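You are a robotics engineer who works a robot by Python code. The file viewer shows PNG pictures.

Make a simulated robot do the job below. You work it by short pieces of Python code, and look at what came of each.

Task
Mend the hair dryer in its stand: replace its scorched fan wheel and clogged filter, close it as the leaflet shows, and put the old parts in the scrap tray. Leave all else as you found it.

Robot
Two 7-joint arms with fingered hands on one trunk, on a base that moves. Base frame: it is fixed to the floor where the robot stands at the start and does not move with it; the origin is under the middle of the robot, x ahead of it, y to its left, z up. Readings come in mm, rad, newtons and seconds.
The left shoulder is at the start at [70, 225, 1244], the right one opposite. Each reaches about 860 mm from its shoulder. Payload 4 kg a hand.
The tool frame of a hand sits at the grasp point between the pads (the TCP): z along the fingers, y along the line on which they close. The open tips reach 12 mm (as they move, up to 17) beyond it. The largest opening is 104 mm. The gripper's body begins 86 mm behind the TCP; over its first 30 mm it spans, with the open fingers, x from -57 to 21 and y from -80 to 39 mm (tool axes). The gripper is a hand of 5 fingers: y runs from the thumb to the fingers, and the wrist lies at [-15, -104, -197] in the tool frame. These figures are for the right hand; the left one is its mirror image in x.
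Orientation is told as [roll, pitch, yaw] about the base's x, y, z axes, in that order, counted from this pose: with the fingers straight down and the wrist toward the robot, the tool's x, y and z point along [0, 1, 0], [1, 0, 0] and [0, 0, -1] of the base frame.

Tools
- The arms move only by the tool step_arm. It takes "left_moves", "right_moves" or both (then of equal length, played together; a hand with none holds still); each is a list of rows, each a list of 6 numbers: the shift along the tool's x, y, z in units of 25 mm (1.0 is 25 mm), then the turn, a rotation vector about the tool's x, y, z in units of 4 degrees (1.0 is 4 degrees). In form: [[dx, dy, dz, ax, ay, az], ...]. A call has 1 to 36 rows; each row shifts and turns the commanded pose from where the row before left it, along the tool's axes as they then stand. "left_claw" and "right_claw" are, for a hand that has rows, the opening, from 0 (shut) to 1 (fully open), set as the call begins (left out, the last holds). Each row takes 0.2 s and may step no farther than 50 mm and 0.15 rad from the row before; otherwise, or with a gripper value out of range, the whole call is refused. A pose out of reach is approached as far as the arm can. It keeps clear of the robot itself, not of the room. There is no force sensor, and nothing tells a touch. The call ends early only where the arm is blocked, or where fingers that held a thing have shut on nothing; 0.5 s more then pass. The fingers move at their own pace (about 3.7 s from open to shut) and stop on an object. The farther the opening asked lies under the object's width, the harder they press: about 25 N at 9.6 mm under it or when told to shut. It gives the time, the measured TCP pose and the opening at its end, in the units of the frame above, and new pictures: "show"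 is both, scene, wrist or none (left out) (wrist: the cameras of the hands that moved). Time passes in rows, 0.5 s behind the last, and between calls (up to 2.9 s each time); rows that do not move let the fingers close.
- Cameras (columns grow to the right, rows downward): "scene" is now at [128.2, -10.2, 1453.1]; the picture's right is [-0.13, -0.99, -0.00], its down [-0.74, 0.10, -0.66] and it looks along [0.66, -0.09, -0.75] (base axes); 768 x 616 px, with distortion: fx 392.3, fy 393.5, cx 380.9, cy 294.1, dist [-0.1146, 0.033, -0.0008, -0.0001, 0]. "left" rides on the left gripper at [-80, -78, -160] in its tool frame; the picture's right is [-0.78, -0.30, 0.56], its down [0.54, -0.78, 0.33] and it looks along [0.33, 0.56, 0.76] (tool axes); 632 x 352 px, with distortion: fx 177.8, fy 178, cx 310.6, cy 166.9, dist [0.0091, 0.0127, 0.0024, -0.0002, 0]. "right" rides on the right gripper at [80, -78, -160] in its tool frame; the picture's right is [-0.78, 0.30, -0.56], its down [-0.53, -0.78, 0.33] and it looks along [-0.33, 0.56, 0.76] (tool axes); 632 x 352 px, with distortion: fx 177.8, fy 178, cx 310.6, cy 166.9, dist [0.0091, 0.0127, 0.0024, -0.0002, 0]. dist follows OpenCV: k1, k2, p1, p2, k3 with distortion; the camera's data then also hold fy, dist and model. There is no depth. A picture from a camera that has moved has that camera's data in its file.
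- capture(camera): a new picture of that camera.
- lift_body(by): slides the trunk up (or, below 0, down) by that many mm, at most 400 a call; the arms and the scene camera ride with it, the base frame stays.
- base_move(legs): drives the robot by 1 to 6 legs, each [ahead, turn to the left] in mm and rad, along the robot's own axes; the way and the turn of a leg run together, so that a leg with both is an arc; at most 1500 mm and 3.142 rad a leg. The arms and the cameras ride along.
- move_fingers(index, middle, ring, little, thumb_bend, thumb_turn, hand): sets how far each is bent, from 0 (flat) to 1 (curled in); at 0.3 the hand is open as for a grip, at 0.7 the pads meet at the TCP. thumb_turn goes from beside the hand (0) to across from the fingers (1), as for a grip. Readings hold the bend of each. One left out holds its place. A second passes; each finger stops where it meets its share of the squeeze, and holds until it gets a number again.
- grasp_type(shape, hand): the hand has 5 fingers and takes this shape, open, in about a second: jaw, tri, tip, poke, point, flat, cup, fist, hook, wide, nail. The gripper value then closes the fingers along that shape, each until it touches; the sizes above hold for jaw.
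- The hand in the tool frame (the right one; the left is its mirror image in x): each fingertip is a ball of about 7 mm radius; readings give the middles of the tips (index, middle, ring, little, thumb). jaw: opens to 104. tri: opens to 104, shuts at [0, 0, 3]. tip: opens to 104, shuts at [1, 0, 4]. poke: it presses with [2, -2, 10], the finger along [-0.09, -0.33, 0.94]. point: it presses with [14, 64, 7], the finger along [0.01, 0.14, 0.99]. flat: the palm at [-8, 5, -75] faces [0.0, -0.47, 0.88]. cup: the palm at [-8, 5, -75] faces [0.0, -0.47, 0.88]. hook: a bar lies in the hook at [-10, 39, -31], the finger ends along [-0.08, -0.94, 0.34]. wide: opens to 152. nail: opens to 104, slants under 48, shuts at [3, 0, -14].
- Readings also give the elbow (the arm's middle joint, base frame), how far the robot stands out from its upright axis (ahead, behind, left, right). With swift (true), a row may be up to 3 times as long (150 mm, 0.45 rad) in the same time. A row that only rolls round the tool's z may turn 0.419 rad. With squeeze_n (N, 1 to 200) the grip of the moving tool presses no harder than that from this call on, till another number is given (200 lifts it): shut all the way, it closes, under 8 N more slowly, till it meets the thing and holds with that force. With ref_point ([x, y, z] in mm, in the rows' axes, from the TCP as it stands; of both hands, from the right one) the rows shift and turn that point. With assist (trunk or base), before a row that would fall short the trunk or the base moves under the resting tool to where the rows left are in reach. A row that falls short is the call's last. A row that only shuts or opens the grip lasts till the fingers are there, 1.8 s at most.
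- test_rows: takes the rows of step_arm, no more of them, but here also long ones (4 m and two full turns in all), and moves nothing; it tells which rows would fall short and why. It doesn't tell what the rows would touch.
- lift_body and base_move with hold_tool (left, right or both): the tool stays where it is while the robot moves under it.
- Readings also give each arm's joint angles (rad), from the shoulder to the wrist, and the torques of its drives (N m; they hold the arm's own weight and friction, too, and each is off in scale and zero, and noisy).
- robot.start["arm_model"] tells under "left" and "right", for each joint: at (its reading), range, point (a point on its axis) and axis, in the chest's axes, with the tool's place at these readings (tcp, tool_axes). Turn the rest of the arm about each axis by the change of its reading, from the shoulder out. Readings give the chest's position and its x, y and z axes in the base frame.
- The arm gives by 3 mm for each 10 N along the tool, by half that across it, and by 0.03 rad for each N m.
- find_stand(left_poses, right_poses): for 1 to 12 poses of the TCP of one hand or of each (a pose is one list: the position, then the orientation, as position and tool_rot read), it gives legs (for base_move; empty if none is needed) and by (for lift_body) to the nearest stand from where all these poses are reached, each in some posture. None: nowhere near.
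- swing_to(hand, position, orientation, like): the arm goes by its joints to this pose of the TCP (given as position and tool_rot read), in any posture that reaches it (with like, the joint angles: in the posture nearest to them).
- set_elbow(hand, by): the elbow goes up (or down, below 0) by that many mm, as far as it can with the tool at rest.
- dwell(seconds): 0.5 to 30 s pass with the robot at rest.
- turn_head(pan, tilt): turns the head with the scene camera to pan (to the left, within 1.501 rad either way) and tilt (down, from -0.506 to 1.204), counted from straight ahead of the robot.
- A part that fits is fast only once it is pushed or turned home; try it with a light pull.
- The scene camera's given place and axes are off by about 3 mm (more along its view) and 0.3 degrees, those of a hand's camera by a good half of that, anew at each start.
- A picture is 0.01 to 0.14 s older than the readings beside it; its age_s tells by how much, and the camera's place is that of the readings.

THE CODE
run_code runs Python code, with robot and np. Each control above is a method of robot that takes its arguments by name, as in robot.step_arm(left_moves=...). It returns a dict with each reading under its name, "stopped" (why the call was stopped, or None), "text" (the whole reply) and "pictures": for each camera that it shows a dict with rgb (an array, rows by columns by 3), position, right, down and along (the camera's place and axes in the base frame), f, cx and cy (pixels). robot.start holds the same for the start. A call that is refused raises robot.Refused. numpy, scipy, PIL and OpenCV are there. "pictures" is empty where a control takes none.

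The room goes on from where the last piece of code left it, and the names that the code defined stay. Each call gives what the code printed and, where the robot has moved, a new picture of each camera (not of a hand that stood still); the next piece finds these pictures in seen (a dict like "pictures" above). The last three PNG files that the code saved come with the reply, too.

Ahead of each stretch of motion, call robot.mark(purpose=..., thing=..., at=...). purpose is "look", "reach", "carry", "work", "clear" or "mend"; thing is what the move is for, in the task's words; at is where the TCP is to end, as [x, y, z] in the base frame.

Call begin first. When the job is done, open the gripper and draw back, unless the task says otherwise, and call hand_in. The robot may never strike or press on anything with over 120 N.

Request:
begin()

```text
The code runs in /workdir/runs/start0.
time_s: 0.0
left_position: [552.2, 108.0, 1090.2]
left_tool_rot: [0.002, 0.002, 0.002]
left_width: 103.6
left_shape: jaw
left_bend: [0.3, 0.3, 0.3, 0.3, 0.3, 0.97]
left_fingertips: [[-5.8, 57.4, 2.6], [10.9, 59.3, 3.7], [27.8, 59.7, -0.7], [43.1, 57.4, -19.4], [0.2, -58.4, 2.2]]
left_joint angles: [1.056, 0.44, -0.78, 1.951, 0.63, -1.894, 0.911]
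left_joint torques: [13.09, -0.97, 5.49, 1.2, -0.56, 0.56, 0.01]
left_elbow: [339.4, 353.3, 1109.3]
right_position: [473.6, -394.9, 1059.3]
right_tool_rot: [0.0, -0.001, -0.001]
right_width: 103.9
right_shape: jaw
right_bend: [0.3, 0.3, 0.3, 0.3, 0.3, 0.97]
right_fingertips: [[6.4, 57.8, 2.8], [-10.7, 58.9, 4.4], [-27.9, 58.6, 0.1], [-43.2, 57.2, -19.4], [0.4, -59.0, 1.9]]
right_joint angles: [-0.283, 2.489, -0.304, 2.107, 1.241, -0.115, 1.197]
right_joint torques: [8.11, 9.1, 3.67, -3.33, -0.15, 0.15, -0.02]
right_elbow: [160.7, -431.7, 1485.9]
trunk travel left (down, up): [-739.0, 201.0]
robot x, y, heading: [4.4, -2.9, -0.001]
stands out: [627.0, 270.0, 428.0, 501.0]
chest position: [0.4, 0.6, 1243.1]
chest axes: [[1.0, 0.0, -0.0002], [0.0, 1.0, 0.0001], [0.0002, -0.0001, 1.0]]
head pan, tilt: [-0.129, 0.843]
at 0 s; pictures: scene, right, left
```

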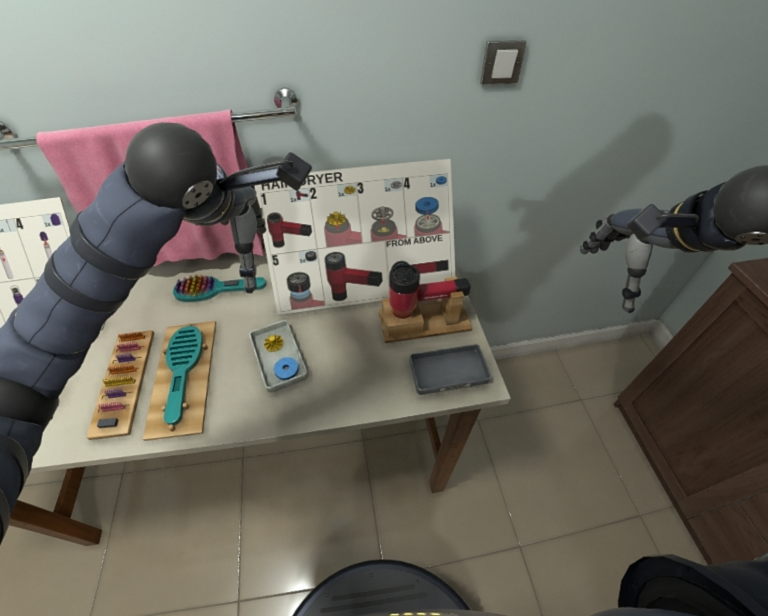

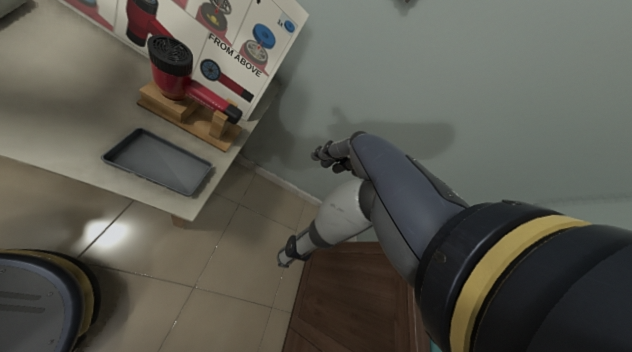

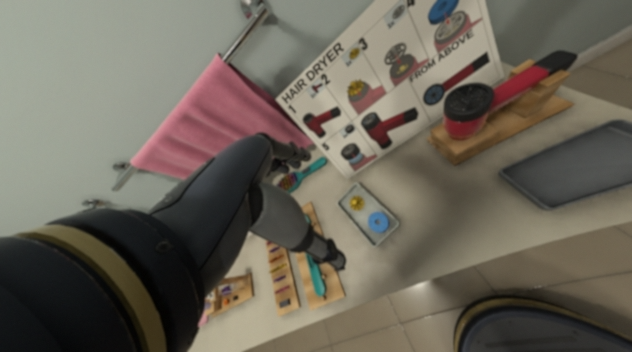

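```python
from PIL import Image
import cv2
print(robot.start.keys())
P=robot.start['pictures']
for k,v in P.items(): print(k,{a:b for a,b in v.items() if a!='rgb'})
def crop(p,box,s,name):
    im=Image.fromarray(p['rgb']).crop(box); im=im.resize((im.width*s,im.height*s),Image.LANCZOS); im.save(name)
crop(P['scene'],(250,150,480,330),5,'a.png')
crop(P['scene'],(230,250,510,410),4,'b.png')
crop(P['right'],(90,0,330,210),4,'c.png')
print(robot.start['arm_model'])
```

```text
dict_keys(['stopped', 'text', 'time_s', 'left_position', 'left_tool_rot', 'left_width', 'left_shape', 'left_bend', 'left_fingertips', 'left_joint angles', 'left_joint torques', 'left_elbow', 'right_position', 'right_tool_rot', 'right_width', 'right_shape', 'right_bend', 'right_fingertips', 'right_joint angles', 'right_joint torques', 'right_elbow', 'trunk travel left (down, up)', 'robot x, y, heading', 'stands out', 'chest position', 'chest axes', 'head pan, tilt', 'pictures', 'arm_model'])
scene {'position': array([ 128.2,  -10.2, 1453.1]), 'right': array([-1.292e-01, -9.916e-01, -1.000e-04]), 'down': array([-0.7406,  0.0965, -0.6649]), 'along': array([ 0.6594, -0.0858, -0.7469]), 'f': 392.3, 'cx': 380.9, 'cy': 294.1, 'fy': 393.5, 'dist': array([-1.146e-01,  3.300e-02, -8.000e-04, -1.000e-04,  0.000e+00]), 'model': 'radial', 'age_s': 0.037}
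right {'position': array([ 396.1, -317.5, 1220.4]), 'right': array([ 0.297 , -0.7756,  0.5569]), 'down': array([-0.7755, -0.5362, -0.3332]), 'along': array([ 0.557 , -0.3329, -0.7608]), 'f': 177.8, 'cx': 310.6, 'cy': 166.9, 'fy': 178.0, 'dist': array([ 0.0091,  0.0127,  0.0024, -0.0002,  0.    ]), 'model': 'radial', 'age_s': 0.037}
left {'position': array([ 473.1,   29.1, 1251.7]), 'right': array([-0.2973, -0.7765, -0.5556]), 'down': array([-0.7772,  0.5348, -0.3315]), 'along': array([ 0.5546,  0.3333, -0.7625]), 'f': 177.8, 'cx': 310.6, 'cy': 166.9, 'fy': 178.0, 'dist': array([ 0.0091,  0.0127,  0.0024, -0.0002,  0.    ]), 'model': 'radial', 'age_s': 0.023}
{'left': {'at': [1.0554, 0.43965, -0.78016, 1.95163, 0.62971, -1.89368, 0.91159], 'range': [[-1.15192, 2.96706], [-0.40143, 2.56563], [-2.56563, 2.56563], [0.03491, 2.51327], [-2.86234, 2.86234], [-2.00713, 2.00713], [-3.00197, 3.00197]], 'point': [[69.8, 155.1, 0.1], [69.8, 225.1, 0.1], [147.7, 267.2, -44.1], [341.8, 352.8, -137.7], [388.2, 281.7, -82.6], [446.1, 123.8, 44.5], [479.1, 123.8, 0.5]], 'axis': [[0.0, -1.0, 0.0001], [0.4927, 0.0001, 0.8702], [-0.7874, -0.4257, 0.4459], [-0.0832, -0.6433, -0.7611], [-0.2744, 0.749, -0.603], [-0.6314, -0.6133, -0.4745], [-0.6008, 0.0, 0.7994]], 'slides': [False, False, False, False, False, False, False], 'tcp': [550.3, 108.8, -152.9], 'tool_axes': [[-0.0009, 1.0, -0.0007], [1.0, 0.0009, -0.0013], [-0.0013, -0.0007, -1.0]]}, 'right': {'at': [-0.28222, 2.48814, -0.30369, 2.10731, 1.24163, -0.11502, 1.19799], 'range': [[-1.15192, 2.96706], [-0.40143, 2.56563], [-2.56563, 2.56563], [0.03491, 2.51327], [-2.86234, 2.86234], [-2.00713, 2.00713], [-3.00197, 3.00197]], 'point': [[69.8, -154.9, 0.1], [69.8, -224.9, 0.1], [91.7, -285.1, 75.6], [160.0, -430.2, 243.0], [235.3, -432.5,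 175.4], [368.4, -410.1, 13.5], [401.5, -410.1, -30.4]], 'axis': [[0.0, -1.0, 0.0001], [-0.9605, 0.0, 0.2783], [0.2209, -0.6079, 0.7627], [0.4487, 0.7577, 0.4739], [0.6314, 0.1065, -0.7681], [0.7436, -0.3644, 0.5606], [0.6019, -0.0003, -0.7985]], 'slides': [False, False, False, False, False, False, False], 'tcp': [472.9, -395.1, -183.8], 'tool_axes': [[0.0003, 1.0, -0.0002], [1.0, -0.0003, 0.0002], [0.0002, -0.0002, -1.0]]}}
at 0 s; pictures: a.png, b.png, c.png
```

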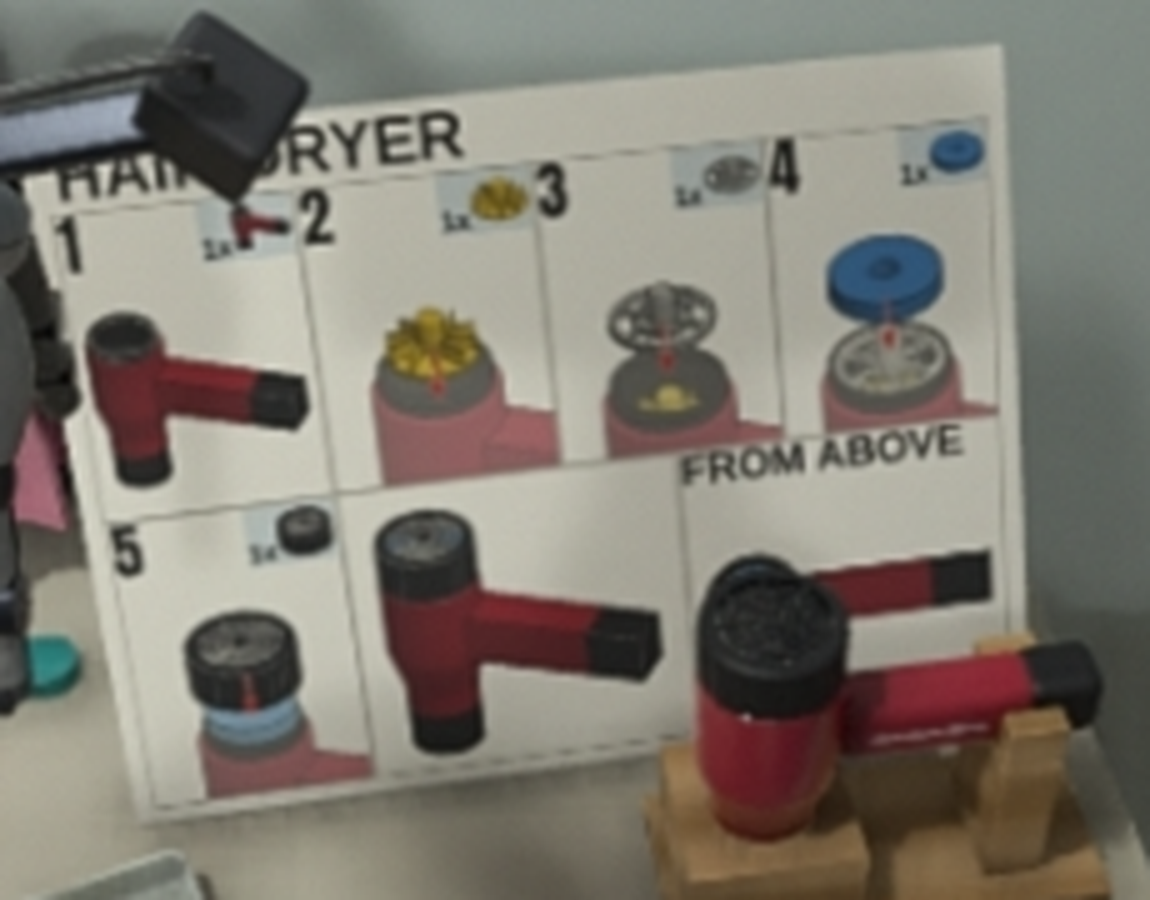

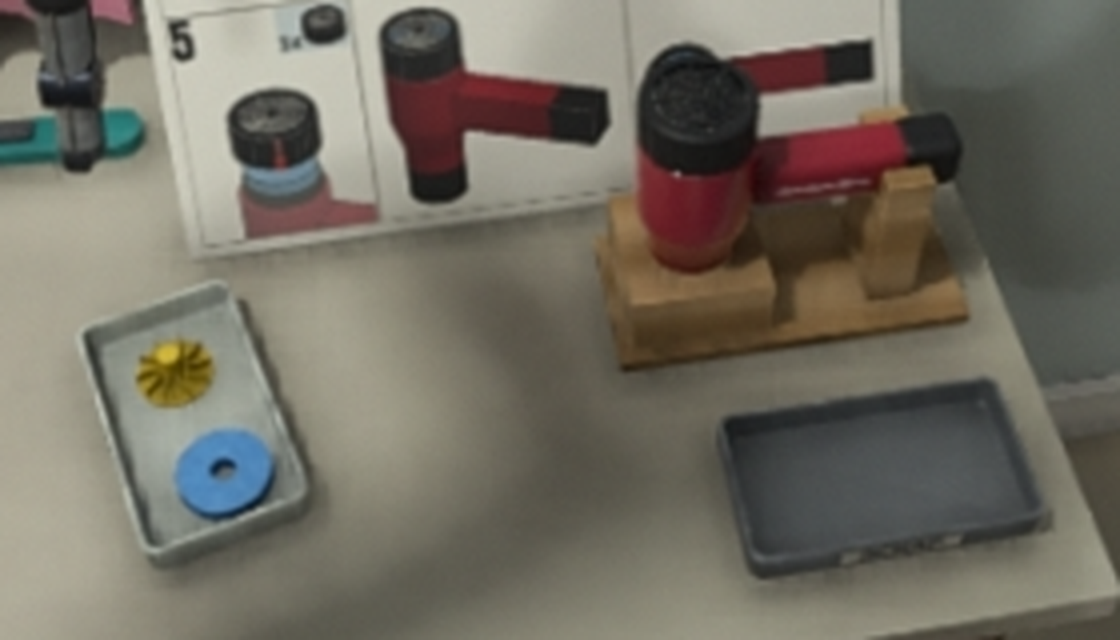

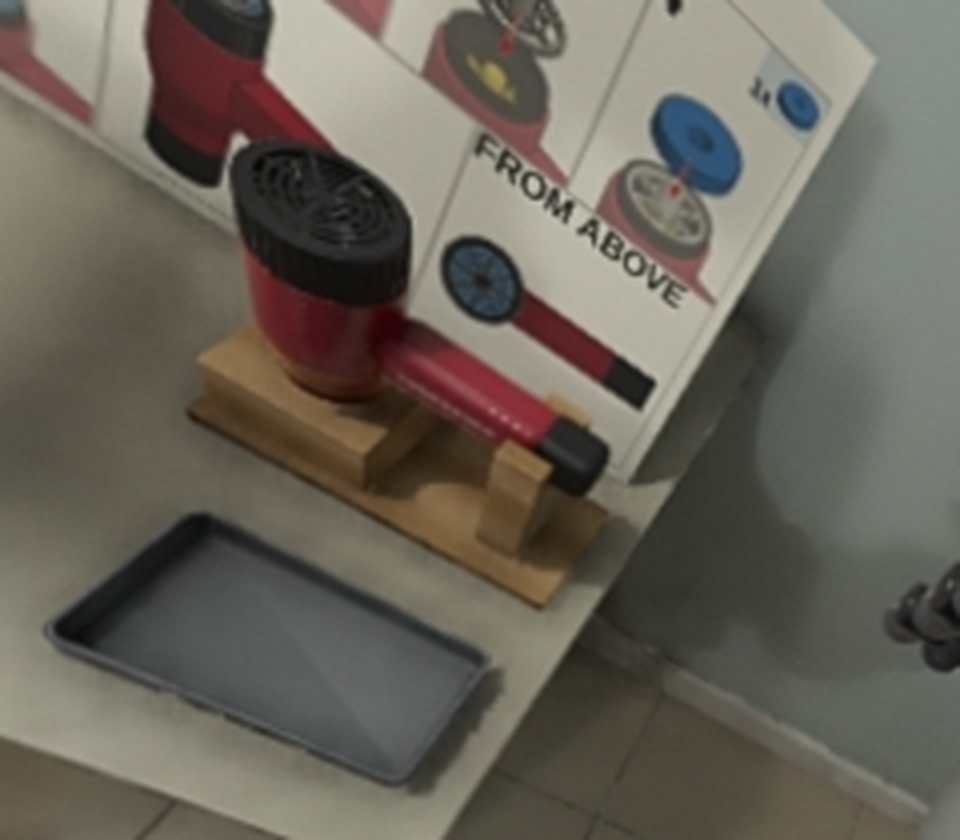

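```python
from scipy.spatial.transform import Rotation as Rot
from PIL import ImageDraw
def K_(p): return np.array([[p['f'],0,p['cx']],[0,p.get('fy',p['f']),p['cy']],[0,0,1.]])
def Rc(p): return np.array([p['right'],p['down'],p['along']],float)
def ray(p,uv):
    n=cv2.undistortPointsIter(np.array([[uv]],float),K_(p),np.array(p['dist'],float),None,None,(cv2.TERM_CRITERIA_COUNT|cv2.TERM_CRITERIA_EPS,100,1e-9))[0,0]
    d=Rc(p).T@np.array([n[0],n[1],1]); return np.array(p['position'],float),d/np.linalg.norm(d)
def proj(p,X):
    X=np.atleast_2d(np.array(X,float)); c=(X-p['position'])@Rc(p).T
    return cv2.projectPoints(c,np.zeros(3),np.zeros(3),K_(p),np.array(p['dist'],float))[0][:,0]
def onz(p,uv,z):
    o,d=ray(p,uv); return o+d*(z-o[2])/d[2]
def tri(*obs):
    A=np.zeros((3,3));b=np.zeros(3);R=[]
    for p,uv in obs:
        o,d=ray(p,uv);M=np.eye(3)-np.outer(d,d);A+=M;b+=M@o;R.append((o,M))
    X=np.linalg.solve(A,b); return X,[round(float(np.linalg.norm(M@(X-o))),1) for o,M in R]
def gcrop(p,box,s,name,step=10,pts=None,lines=None,gain=1.0,gamma=1.0):
    a=p['rgb'].astype(float)/255; a=np.clip((a*gain)**gamma,0,1)
    im=Image.fromarray((a*255).astype(np.uint8)).crop(box); im=im.resize((im.width*s,im.height*s),Image.BICUBIC)
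    d=ImageDraw.Draw(im)
    T=lambda u,v:((u-box[0]+.5)*s,(v-box[1]+.5)*s)
    if step:
        for u in range(-(-box[0]//step)*step,box[2],step):
            x=T(u,0)[0]; d.line([(x,0),(x,8)],fill=(255,255,0)); d.text((x+2,8),str(u),fill=(255,255,0))
            for v in range(-(-box[1]//step)*step,box[3],step):
                y=T(0,v)[1]; d.ellipse([x-1,y-1,x+1,y+1],fill=(0,255,255))
        for v in range(-(-box[1]//step)*step,box[3],step):
            y=T(0,v)[1]; d.line([(0,y),(8,y)],fill=(255,255,0)); d.text((10,y-5),str(v),fill=(255,255,0))
    if pts is not None:
        for u,v in proj(p,pts):
            x,y=T(u,v); d.ellipse([x-3,y-3,x+3,y+3],outline=(255,0,255))
    if lines is not None:
        for L in lines:
            d.line([T(u,v) for u,v in proj(p,L)],fill=(0,255,0),width=1)
    if name: im.save(name)
    return im
np.set_printoptions(precision=2,suppress=True,linewidth=150)
gcrop(P['scene'],(370,250,500,400),7,'a.png')
gcrop(P['right'],(95,25,255,205),6,'b.png')
gcrop(P['left'],(320,30,632,260),4,'c.png',step=20)
```

```text
at 0 s; pictures: a.png, b.png, c.png
```

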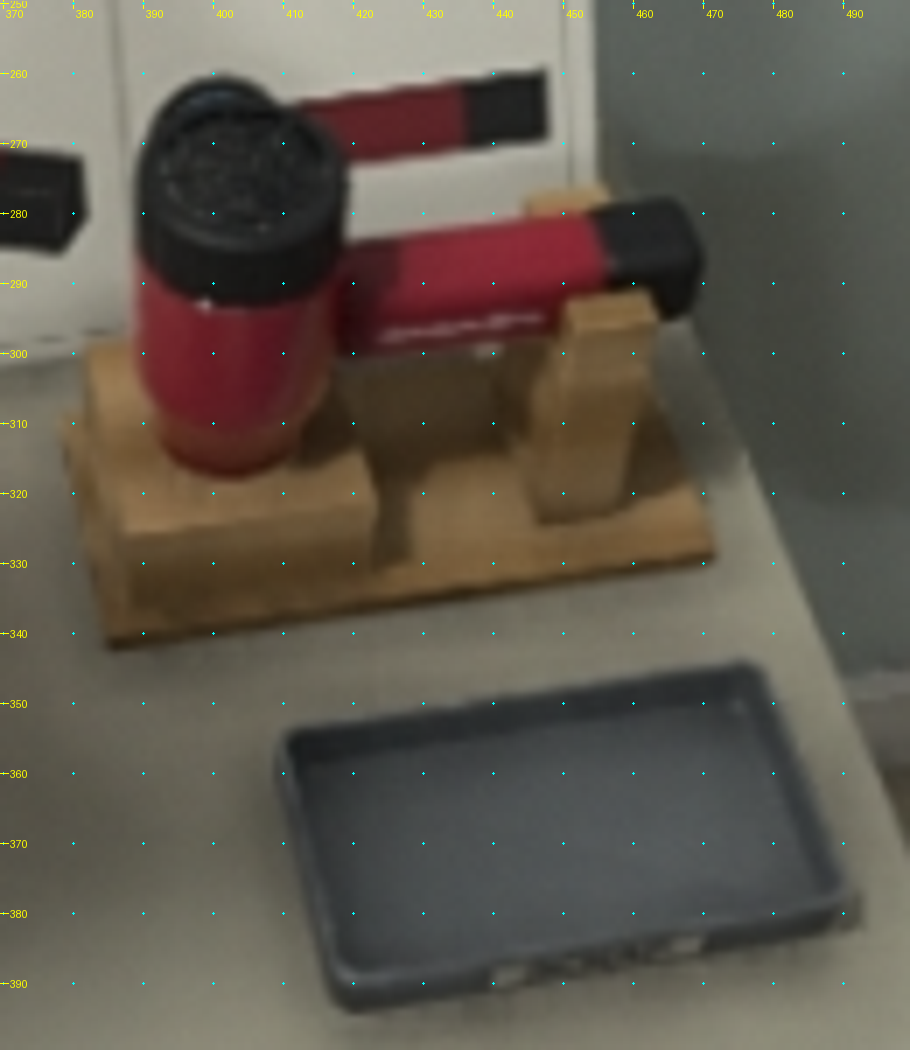

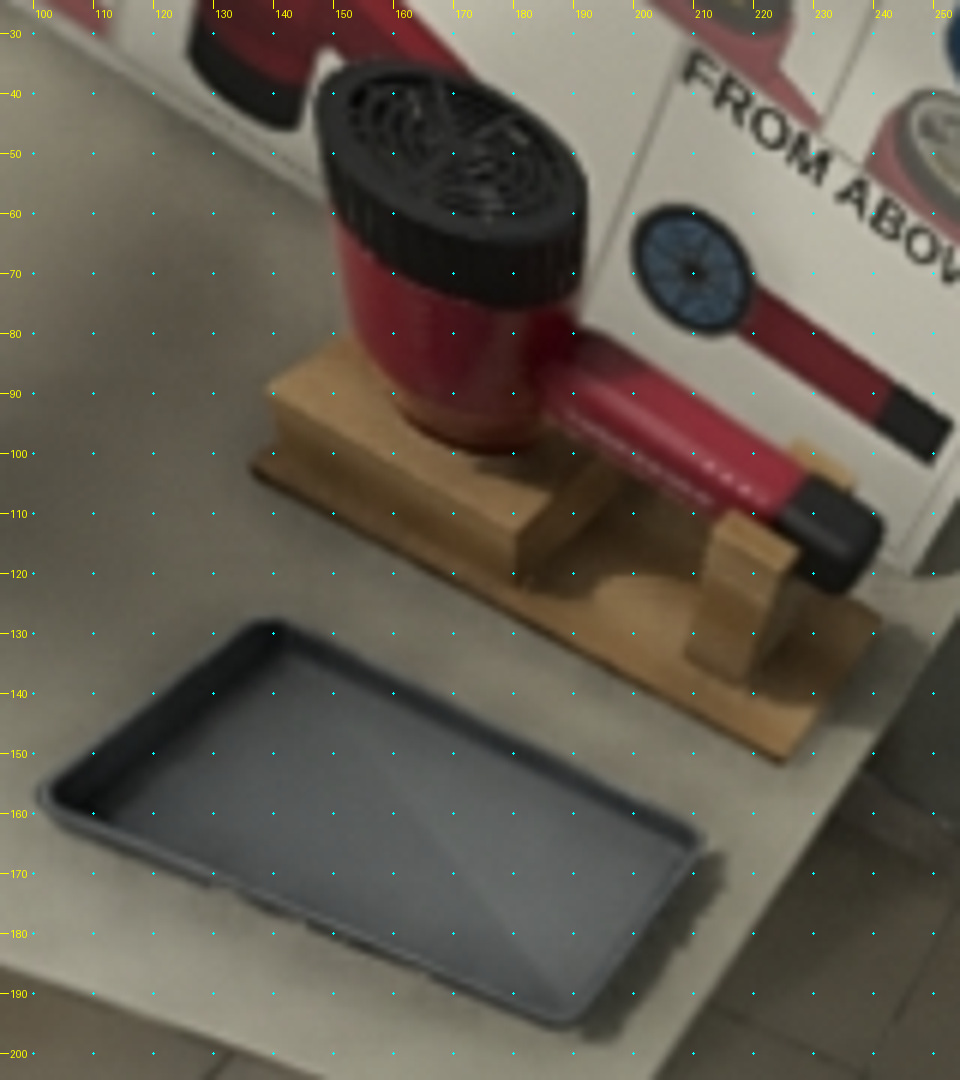

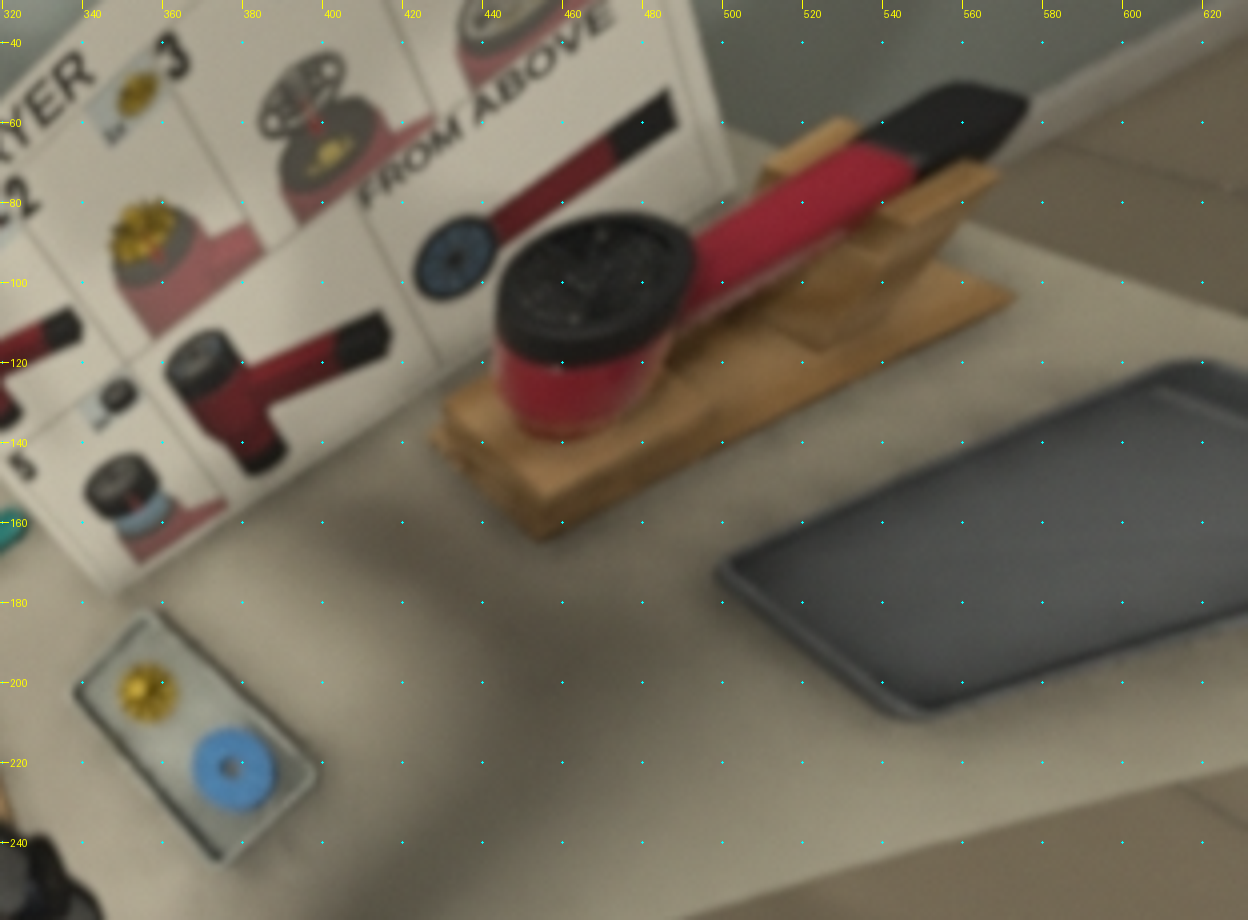

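```python
S,Rr,L=P['scene'],P['right'],P['left']
print('cap',tri((S,(404.2,274.7)),(Rr,(170,49)),(L,(468.5,98))))
print('stand FL',tri((S,(384.6,342)),(Rr,(136.5,104)),(L,(454.5,165))))
print('stand FR',tri((S,(471.5,329.7)),(Rr,(224.5,152)),(L,(573,104))))
print('block FL',tri((S,(387.5,326)),(Rr,(139,89)),(L,(455,154))))
print('block FR',tri((S,(423,321)),(Rr,(181,114))))
print('scrap BL',tri((S,(409.5,354.5)),(Rr,(139,127.5)),(L,(498.5,172))))
print('scrap FL',tri((S,(417.5,390)),(Rr,(101,157)),(L,(547,208))))
print('scrap FR',tri((S,(491,378)),(Rr,(189,195.5))))
print('scrap BR',tri((S,(477.5,344.5)),(Rr,(211.5,164.5))))
print('filter',tri((S,(285.7,367)),(L,(377,221.3))))
print('fan knob',tri((S,(271.7,338)),(L,(353,201.5))))
print('leaf BL',tri((S,(278,314.3)),(L,(347.5,178))))
print('leaf TR',tri((S,(450,158.5)),(Rr,(309,15))))
gcrop(P['scene'],(240,310,320,400),11,'a.png')
gcrop(P['left'],(330,175,410,255),11,'b.png')
gcrop(P['scene'],(260,170,460,315),6,'c.png',step=0,gain=1.2,gamma=.8)
```

```text
cap (array([ 647.07, -127.82,  921.15]), [7.1, 3.6, 4.7])
stand FL (array([604.97, -85.44, 762.56]), [6.1, 1.8, 5.2])
stand FR (array([ 609.35, -277.5 ,  768.96]), [6.9, 2.5, 5.1])
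block FL (array([612.96, -90.65, 808.01]), [5.0, 3.1, 3.7])
block FR (array([ 622.97, -164.13,  795.81]), [1.2, 1.2])
scrap BL (array([ 555.17, -128.02,  778.75]), [4.0, 3.1, 3.4])
scrap FL (array([ 476.97, -130.52,  777.87]), [5.8, 3.4, 4.9])
scrap FR (array([ 483.94, -276.79,  768.62]), [0.6, 0.6])
scrap BR (array([ 566.76, -273.19,  767.31]), [0.9, 0.9])
filter (array([569.33, 127.47, 756.68]), [2.6, 2.6])
fan knob (array([644.21, 160.14, 759.82]), [1.7, 1.7])
leaf BL (array([728.77, 151.7 , 735.98]), [4.5, 4.5])
leaf TR (array([ 890.11, -263.8 , 1019.69]), [3.6, 3.6])
at 0 s; pictures: a.png, b.png, c.png
```

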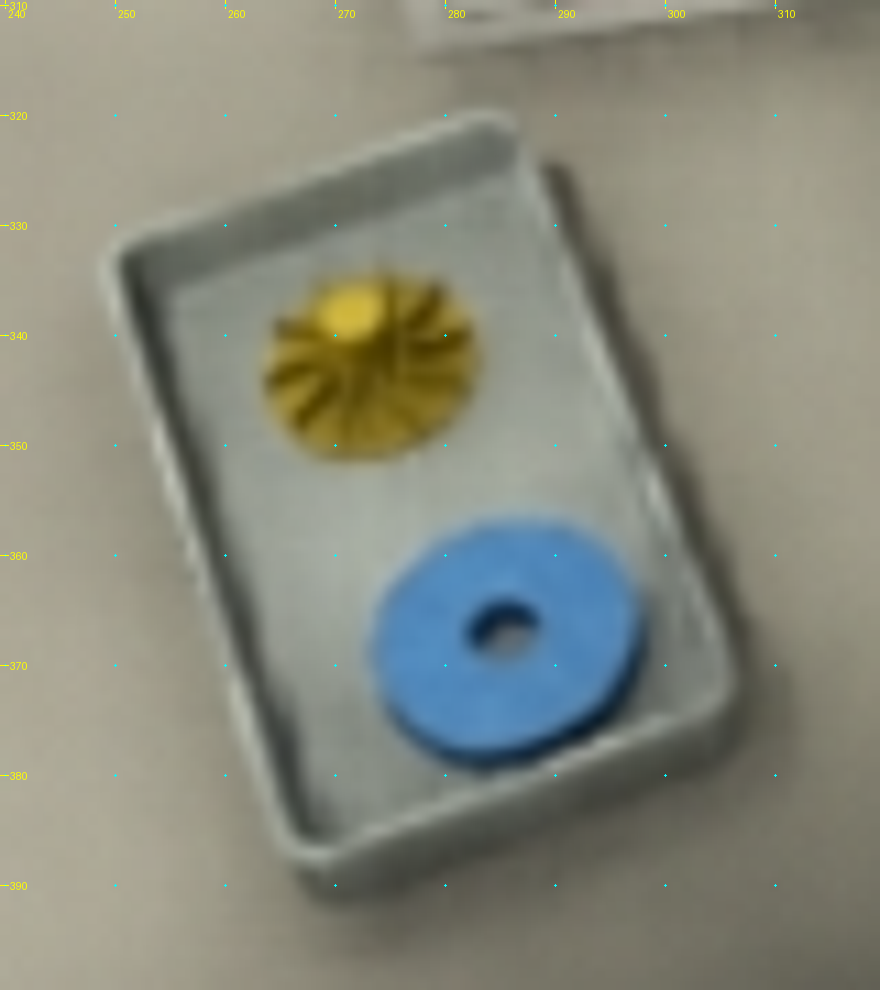

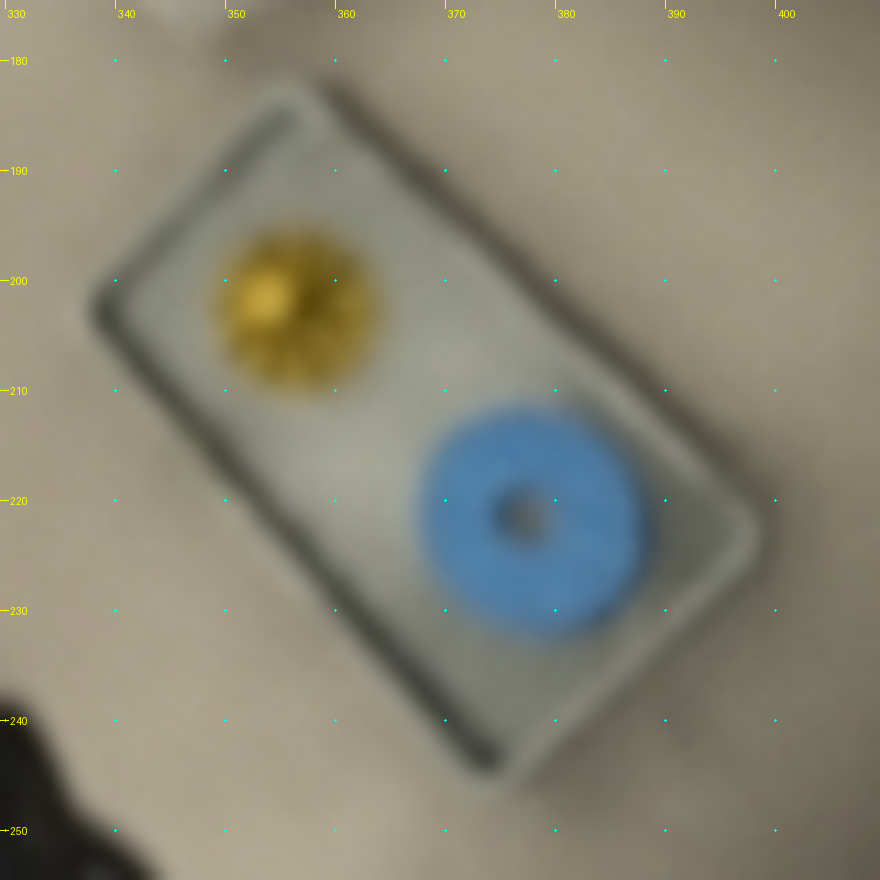

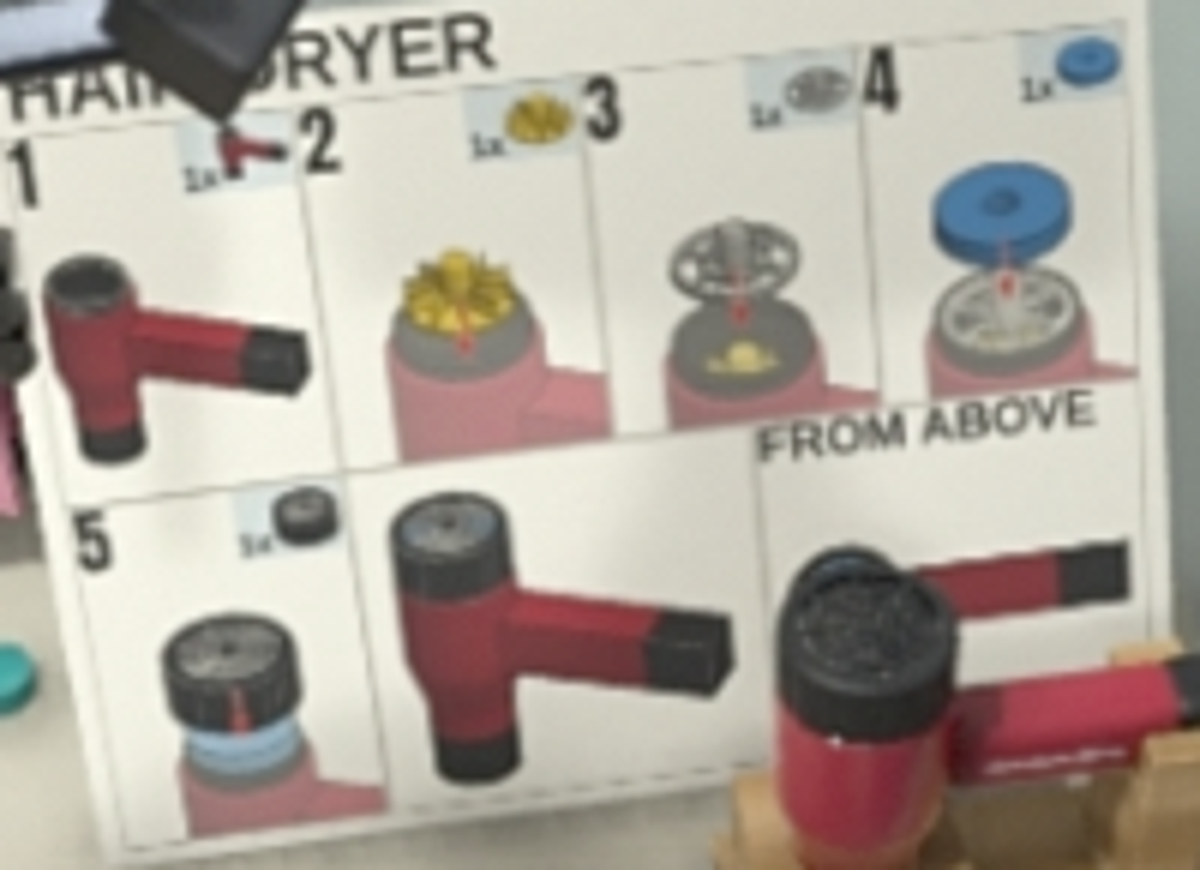

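```python
import time
def avg(cam,n=8):
    acc=None
    for i in range(n):
        r=robot.capture(camera=cam); p=r['pictures'][cam]
        acc=p['rgb'].astype(float) if acc is None else acc+p['rgb']
    q=dict(p); q['f32']=acc/n; q['rgb']=np.clip(acc/n+.5,0,255).astype(np.uint8); q['r']={k:v for k,v in r.items() if k!='pictures'}; return q
t=time.time()
S0=avg('scene');R0=avg('right');L0=avg('left')
print(time.time()-t)
print(S0['r'])
for a,b in ((S0,S),(R0,Rr),(L0,L)): print(a['position'],b['position'],np.std(a['f32']-b['rgb']))
gcrop(S0,(270,240,390,315),10,'a.png',step=0,gain=1.2,gamma=.8)
gcrop(S0,(310,170,455,250),9,'b.png',step=0,gain=1.2,gamma=.9)
gcrop(R0,(135,0,305,110),7,'c.png',step=0,gain=1.3,gamma=.7)
```

```text
12.004503965377808
{'stopped': None, 'text': 'taken', 'taken': ''}
[ 128.2  -10.2 1453.1] [ 128.2  -10.2 1453.1] 0.8282884840180327
[ 396.1 -317.5 1220.4] [ 396.1 -317.5 1220.4] 0.8882326756116089
[ 473.1   29.1 1251.7] [ 473.1   29.1 1251.7] 1.5007330767306706
at 0 s; pictures: a.png, b.png, c.png
```

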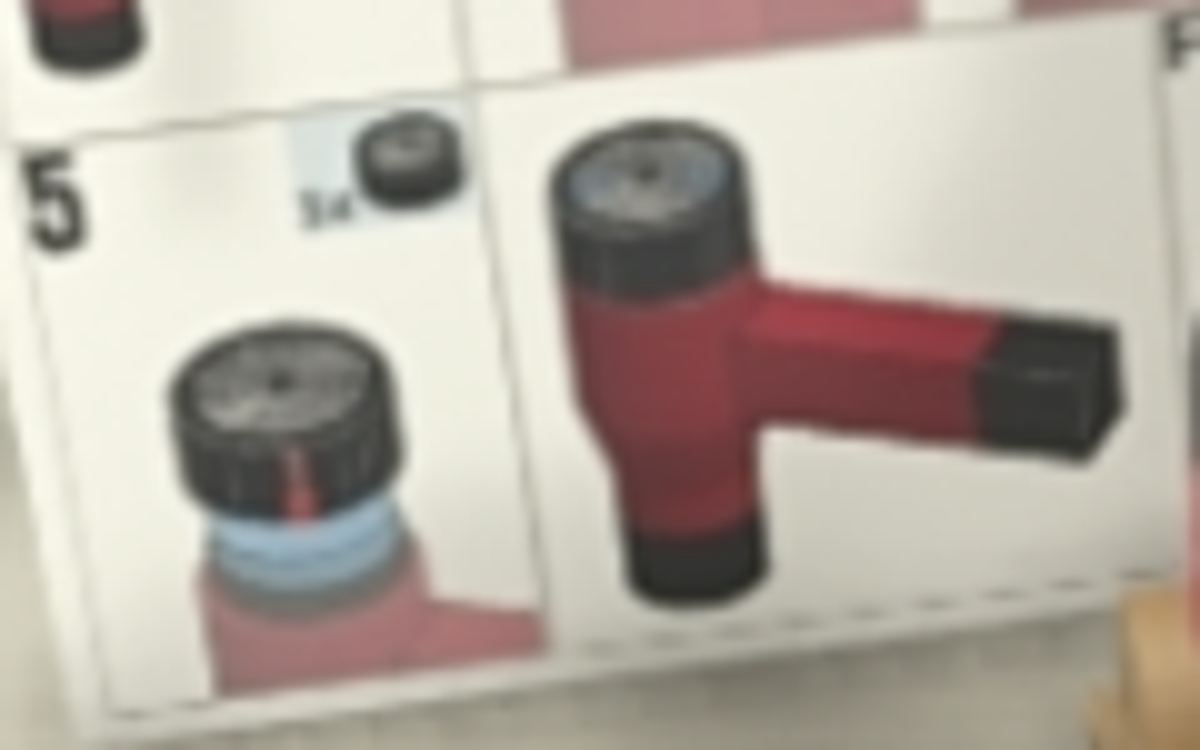

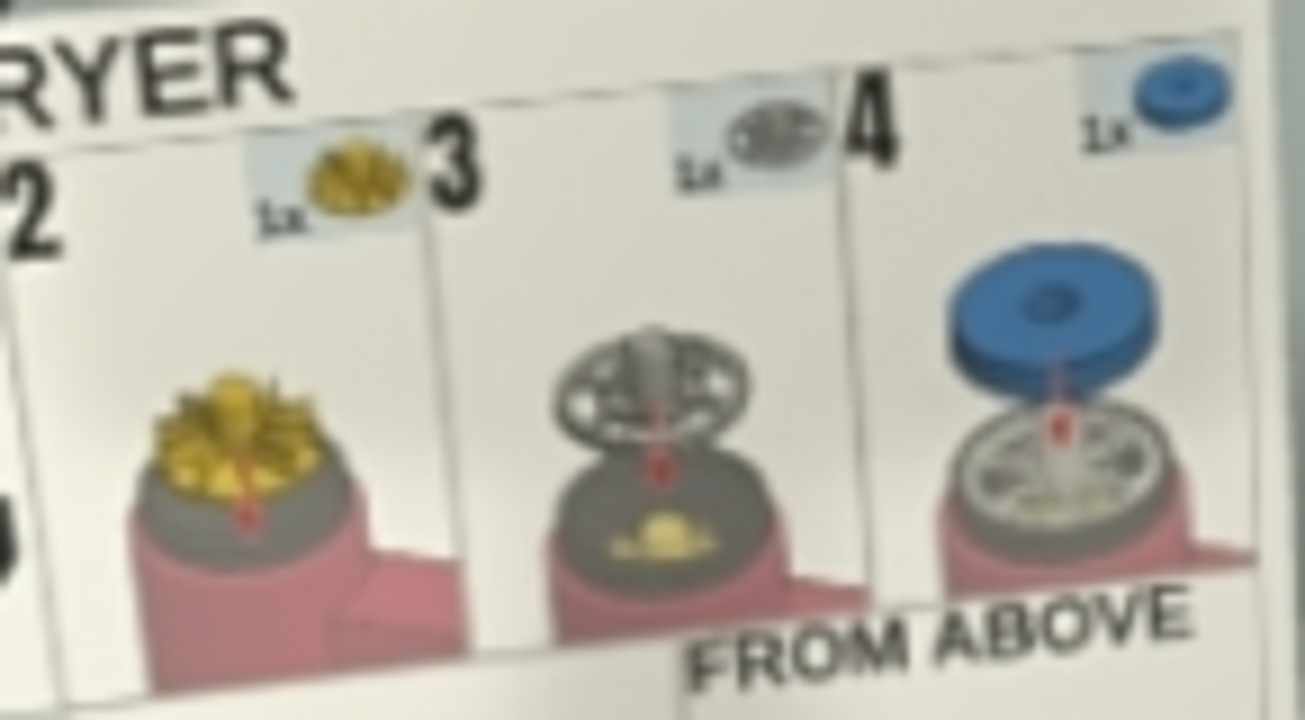

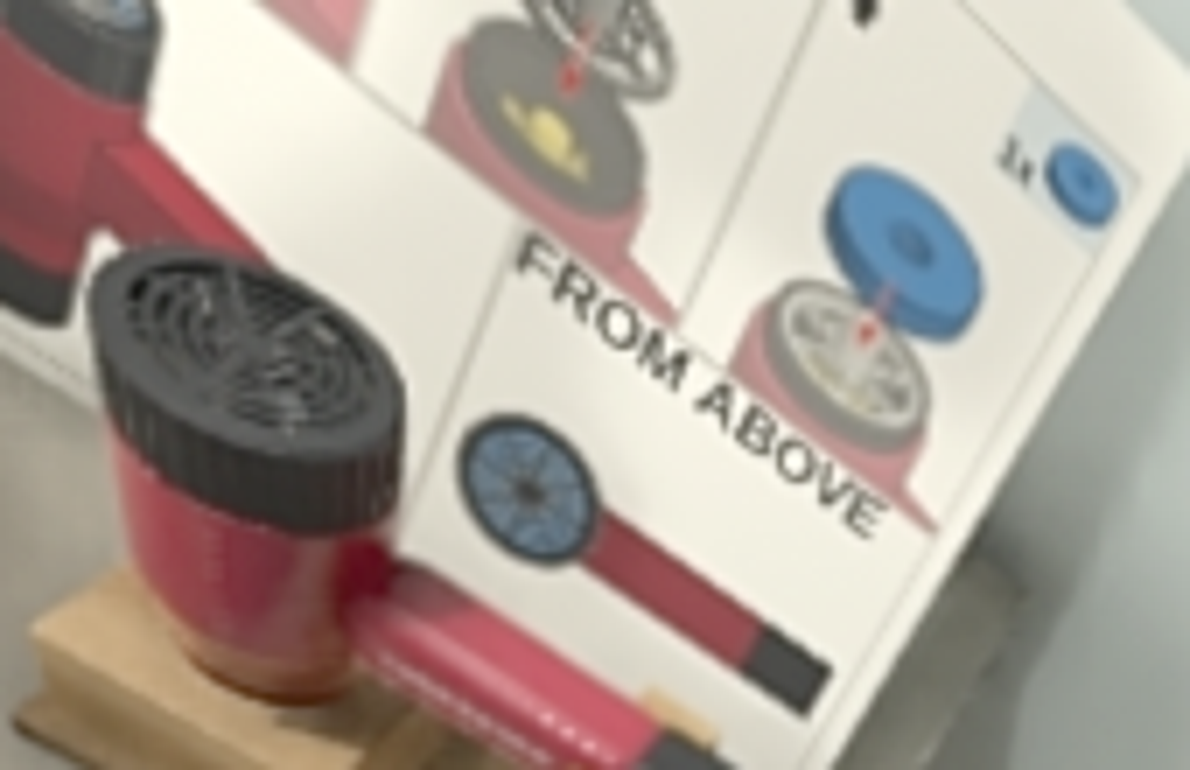

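```python
B0=np.array([[0,1,0],[1,0,0],[0,0,-1.]]).T
def Rt(rpy): return Rot.from_euler('xyz',rpy).as_matrix()@B0
def rpy_of(R): return Rot.from_matrix(R@B0.T).as_euler('xyz')
def tips(r,h): return np.array(r[h+'_position'])+np.array(r[h+'_fingertips'])@Rt(r[h+'_tool_rot']).T
def sph(p,c,rad=7,n=24):
    d=c-p['position'];d/=np.linalg.norm(d);a=np.cross(d,[0.3,0.2,1]);a/=np.linalg.norm(a);b=np.cross(d,a)
    t=np.linspace(0,2*np.pi,n+1);return c+rad*(np.outer(np.cos(t),a)+np.outer(np.sin(t),b))
def circ(c,rad,n=48,R=np.eye(3)):
    t=np.linspace(0,2*np.pi,n+1);return np.array(c)+rad*np.c_[np.cos(t),np.sin(t),0*t]@R.T
st=robot.start
for h,p in (('right',R0),('left',L0)):
    R=Rt(st[h+'_tool_rot']); print(h,R.T@(p['position']-st[h+'_position']),(Rc(p)@R).round(4).tolist())
a=gcrop(S0,(570,190,700,320),7,None,lines=[sph(S0,c) for c in tips(st,'right')],gamma=.7)
b=gcrop(S0,(200,170,290,300),7,None,lines=[sph(S0,c) for c in tips(st,'left')],gamma=.7)
def hcat(ims,name):
    W=sum(i.width for i in ims);H=max(i.height for i in ims);o=Image.new('RGB',(W,H));x=0
    for i in ims:o.paste(i,(x,0));x+=i.width
    o.save(name)
hcat([a,b],'a.png')
a=gcrop(R0,(265,120,385,280),6,None,lines=[sph(R0,c) for c in tips(st,'right')],gamma=.7)
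b=gcrop(L0,(240,120,360,280),6,None,lines=[sph(L0,c) for c in tips(st,'left')],gamma=.7)
hcat([a,b],'b.png')
```

```text
right [  77.32  -77.42 -161.18] [[-0.7753, 0.2983, -0.5566], [-0.537, -0.7753, 0.3324], [-0.3323, 0.5566, 0.7614]]
left [ -78.42  -79.58 -161.5 ] [[-0.777, -0.2977, 0.5546], [0.5357, -0.7755, 0.3341], [0.3307, 0.5568, 0.7621]]
at 0 s; pictures: a.png, b.png
```

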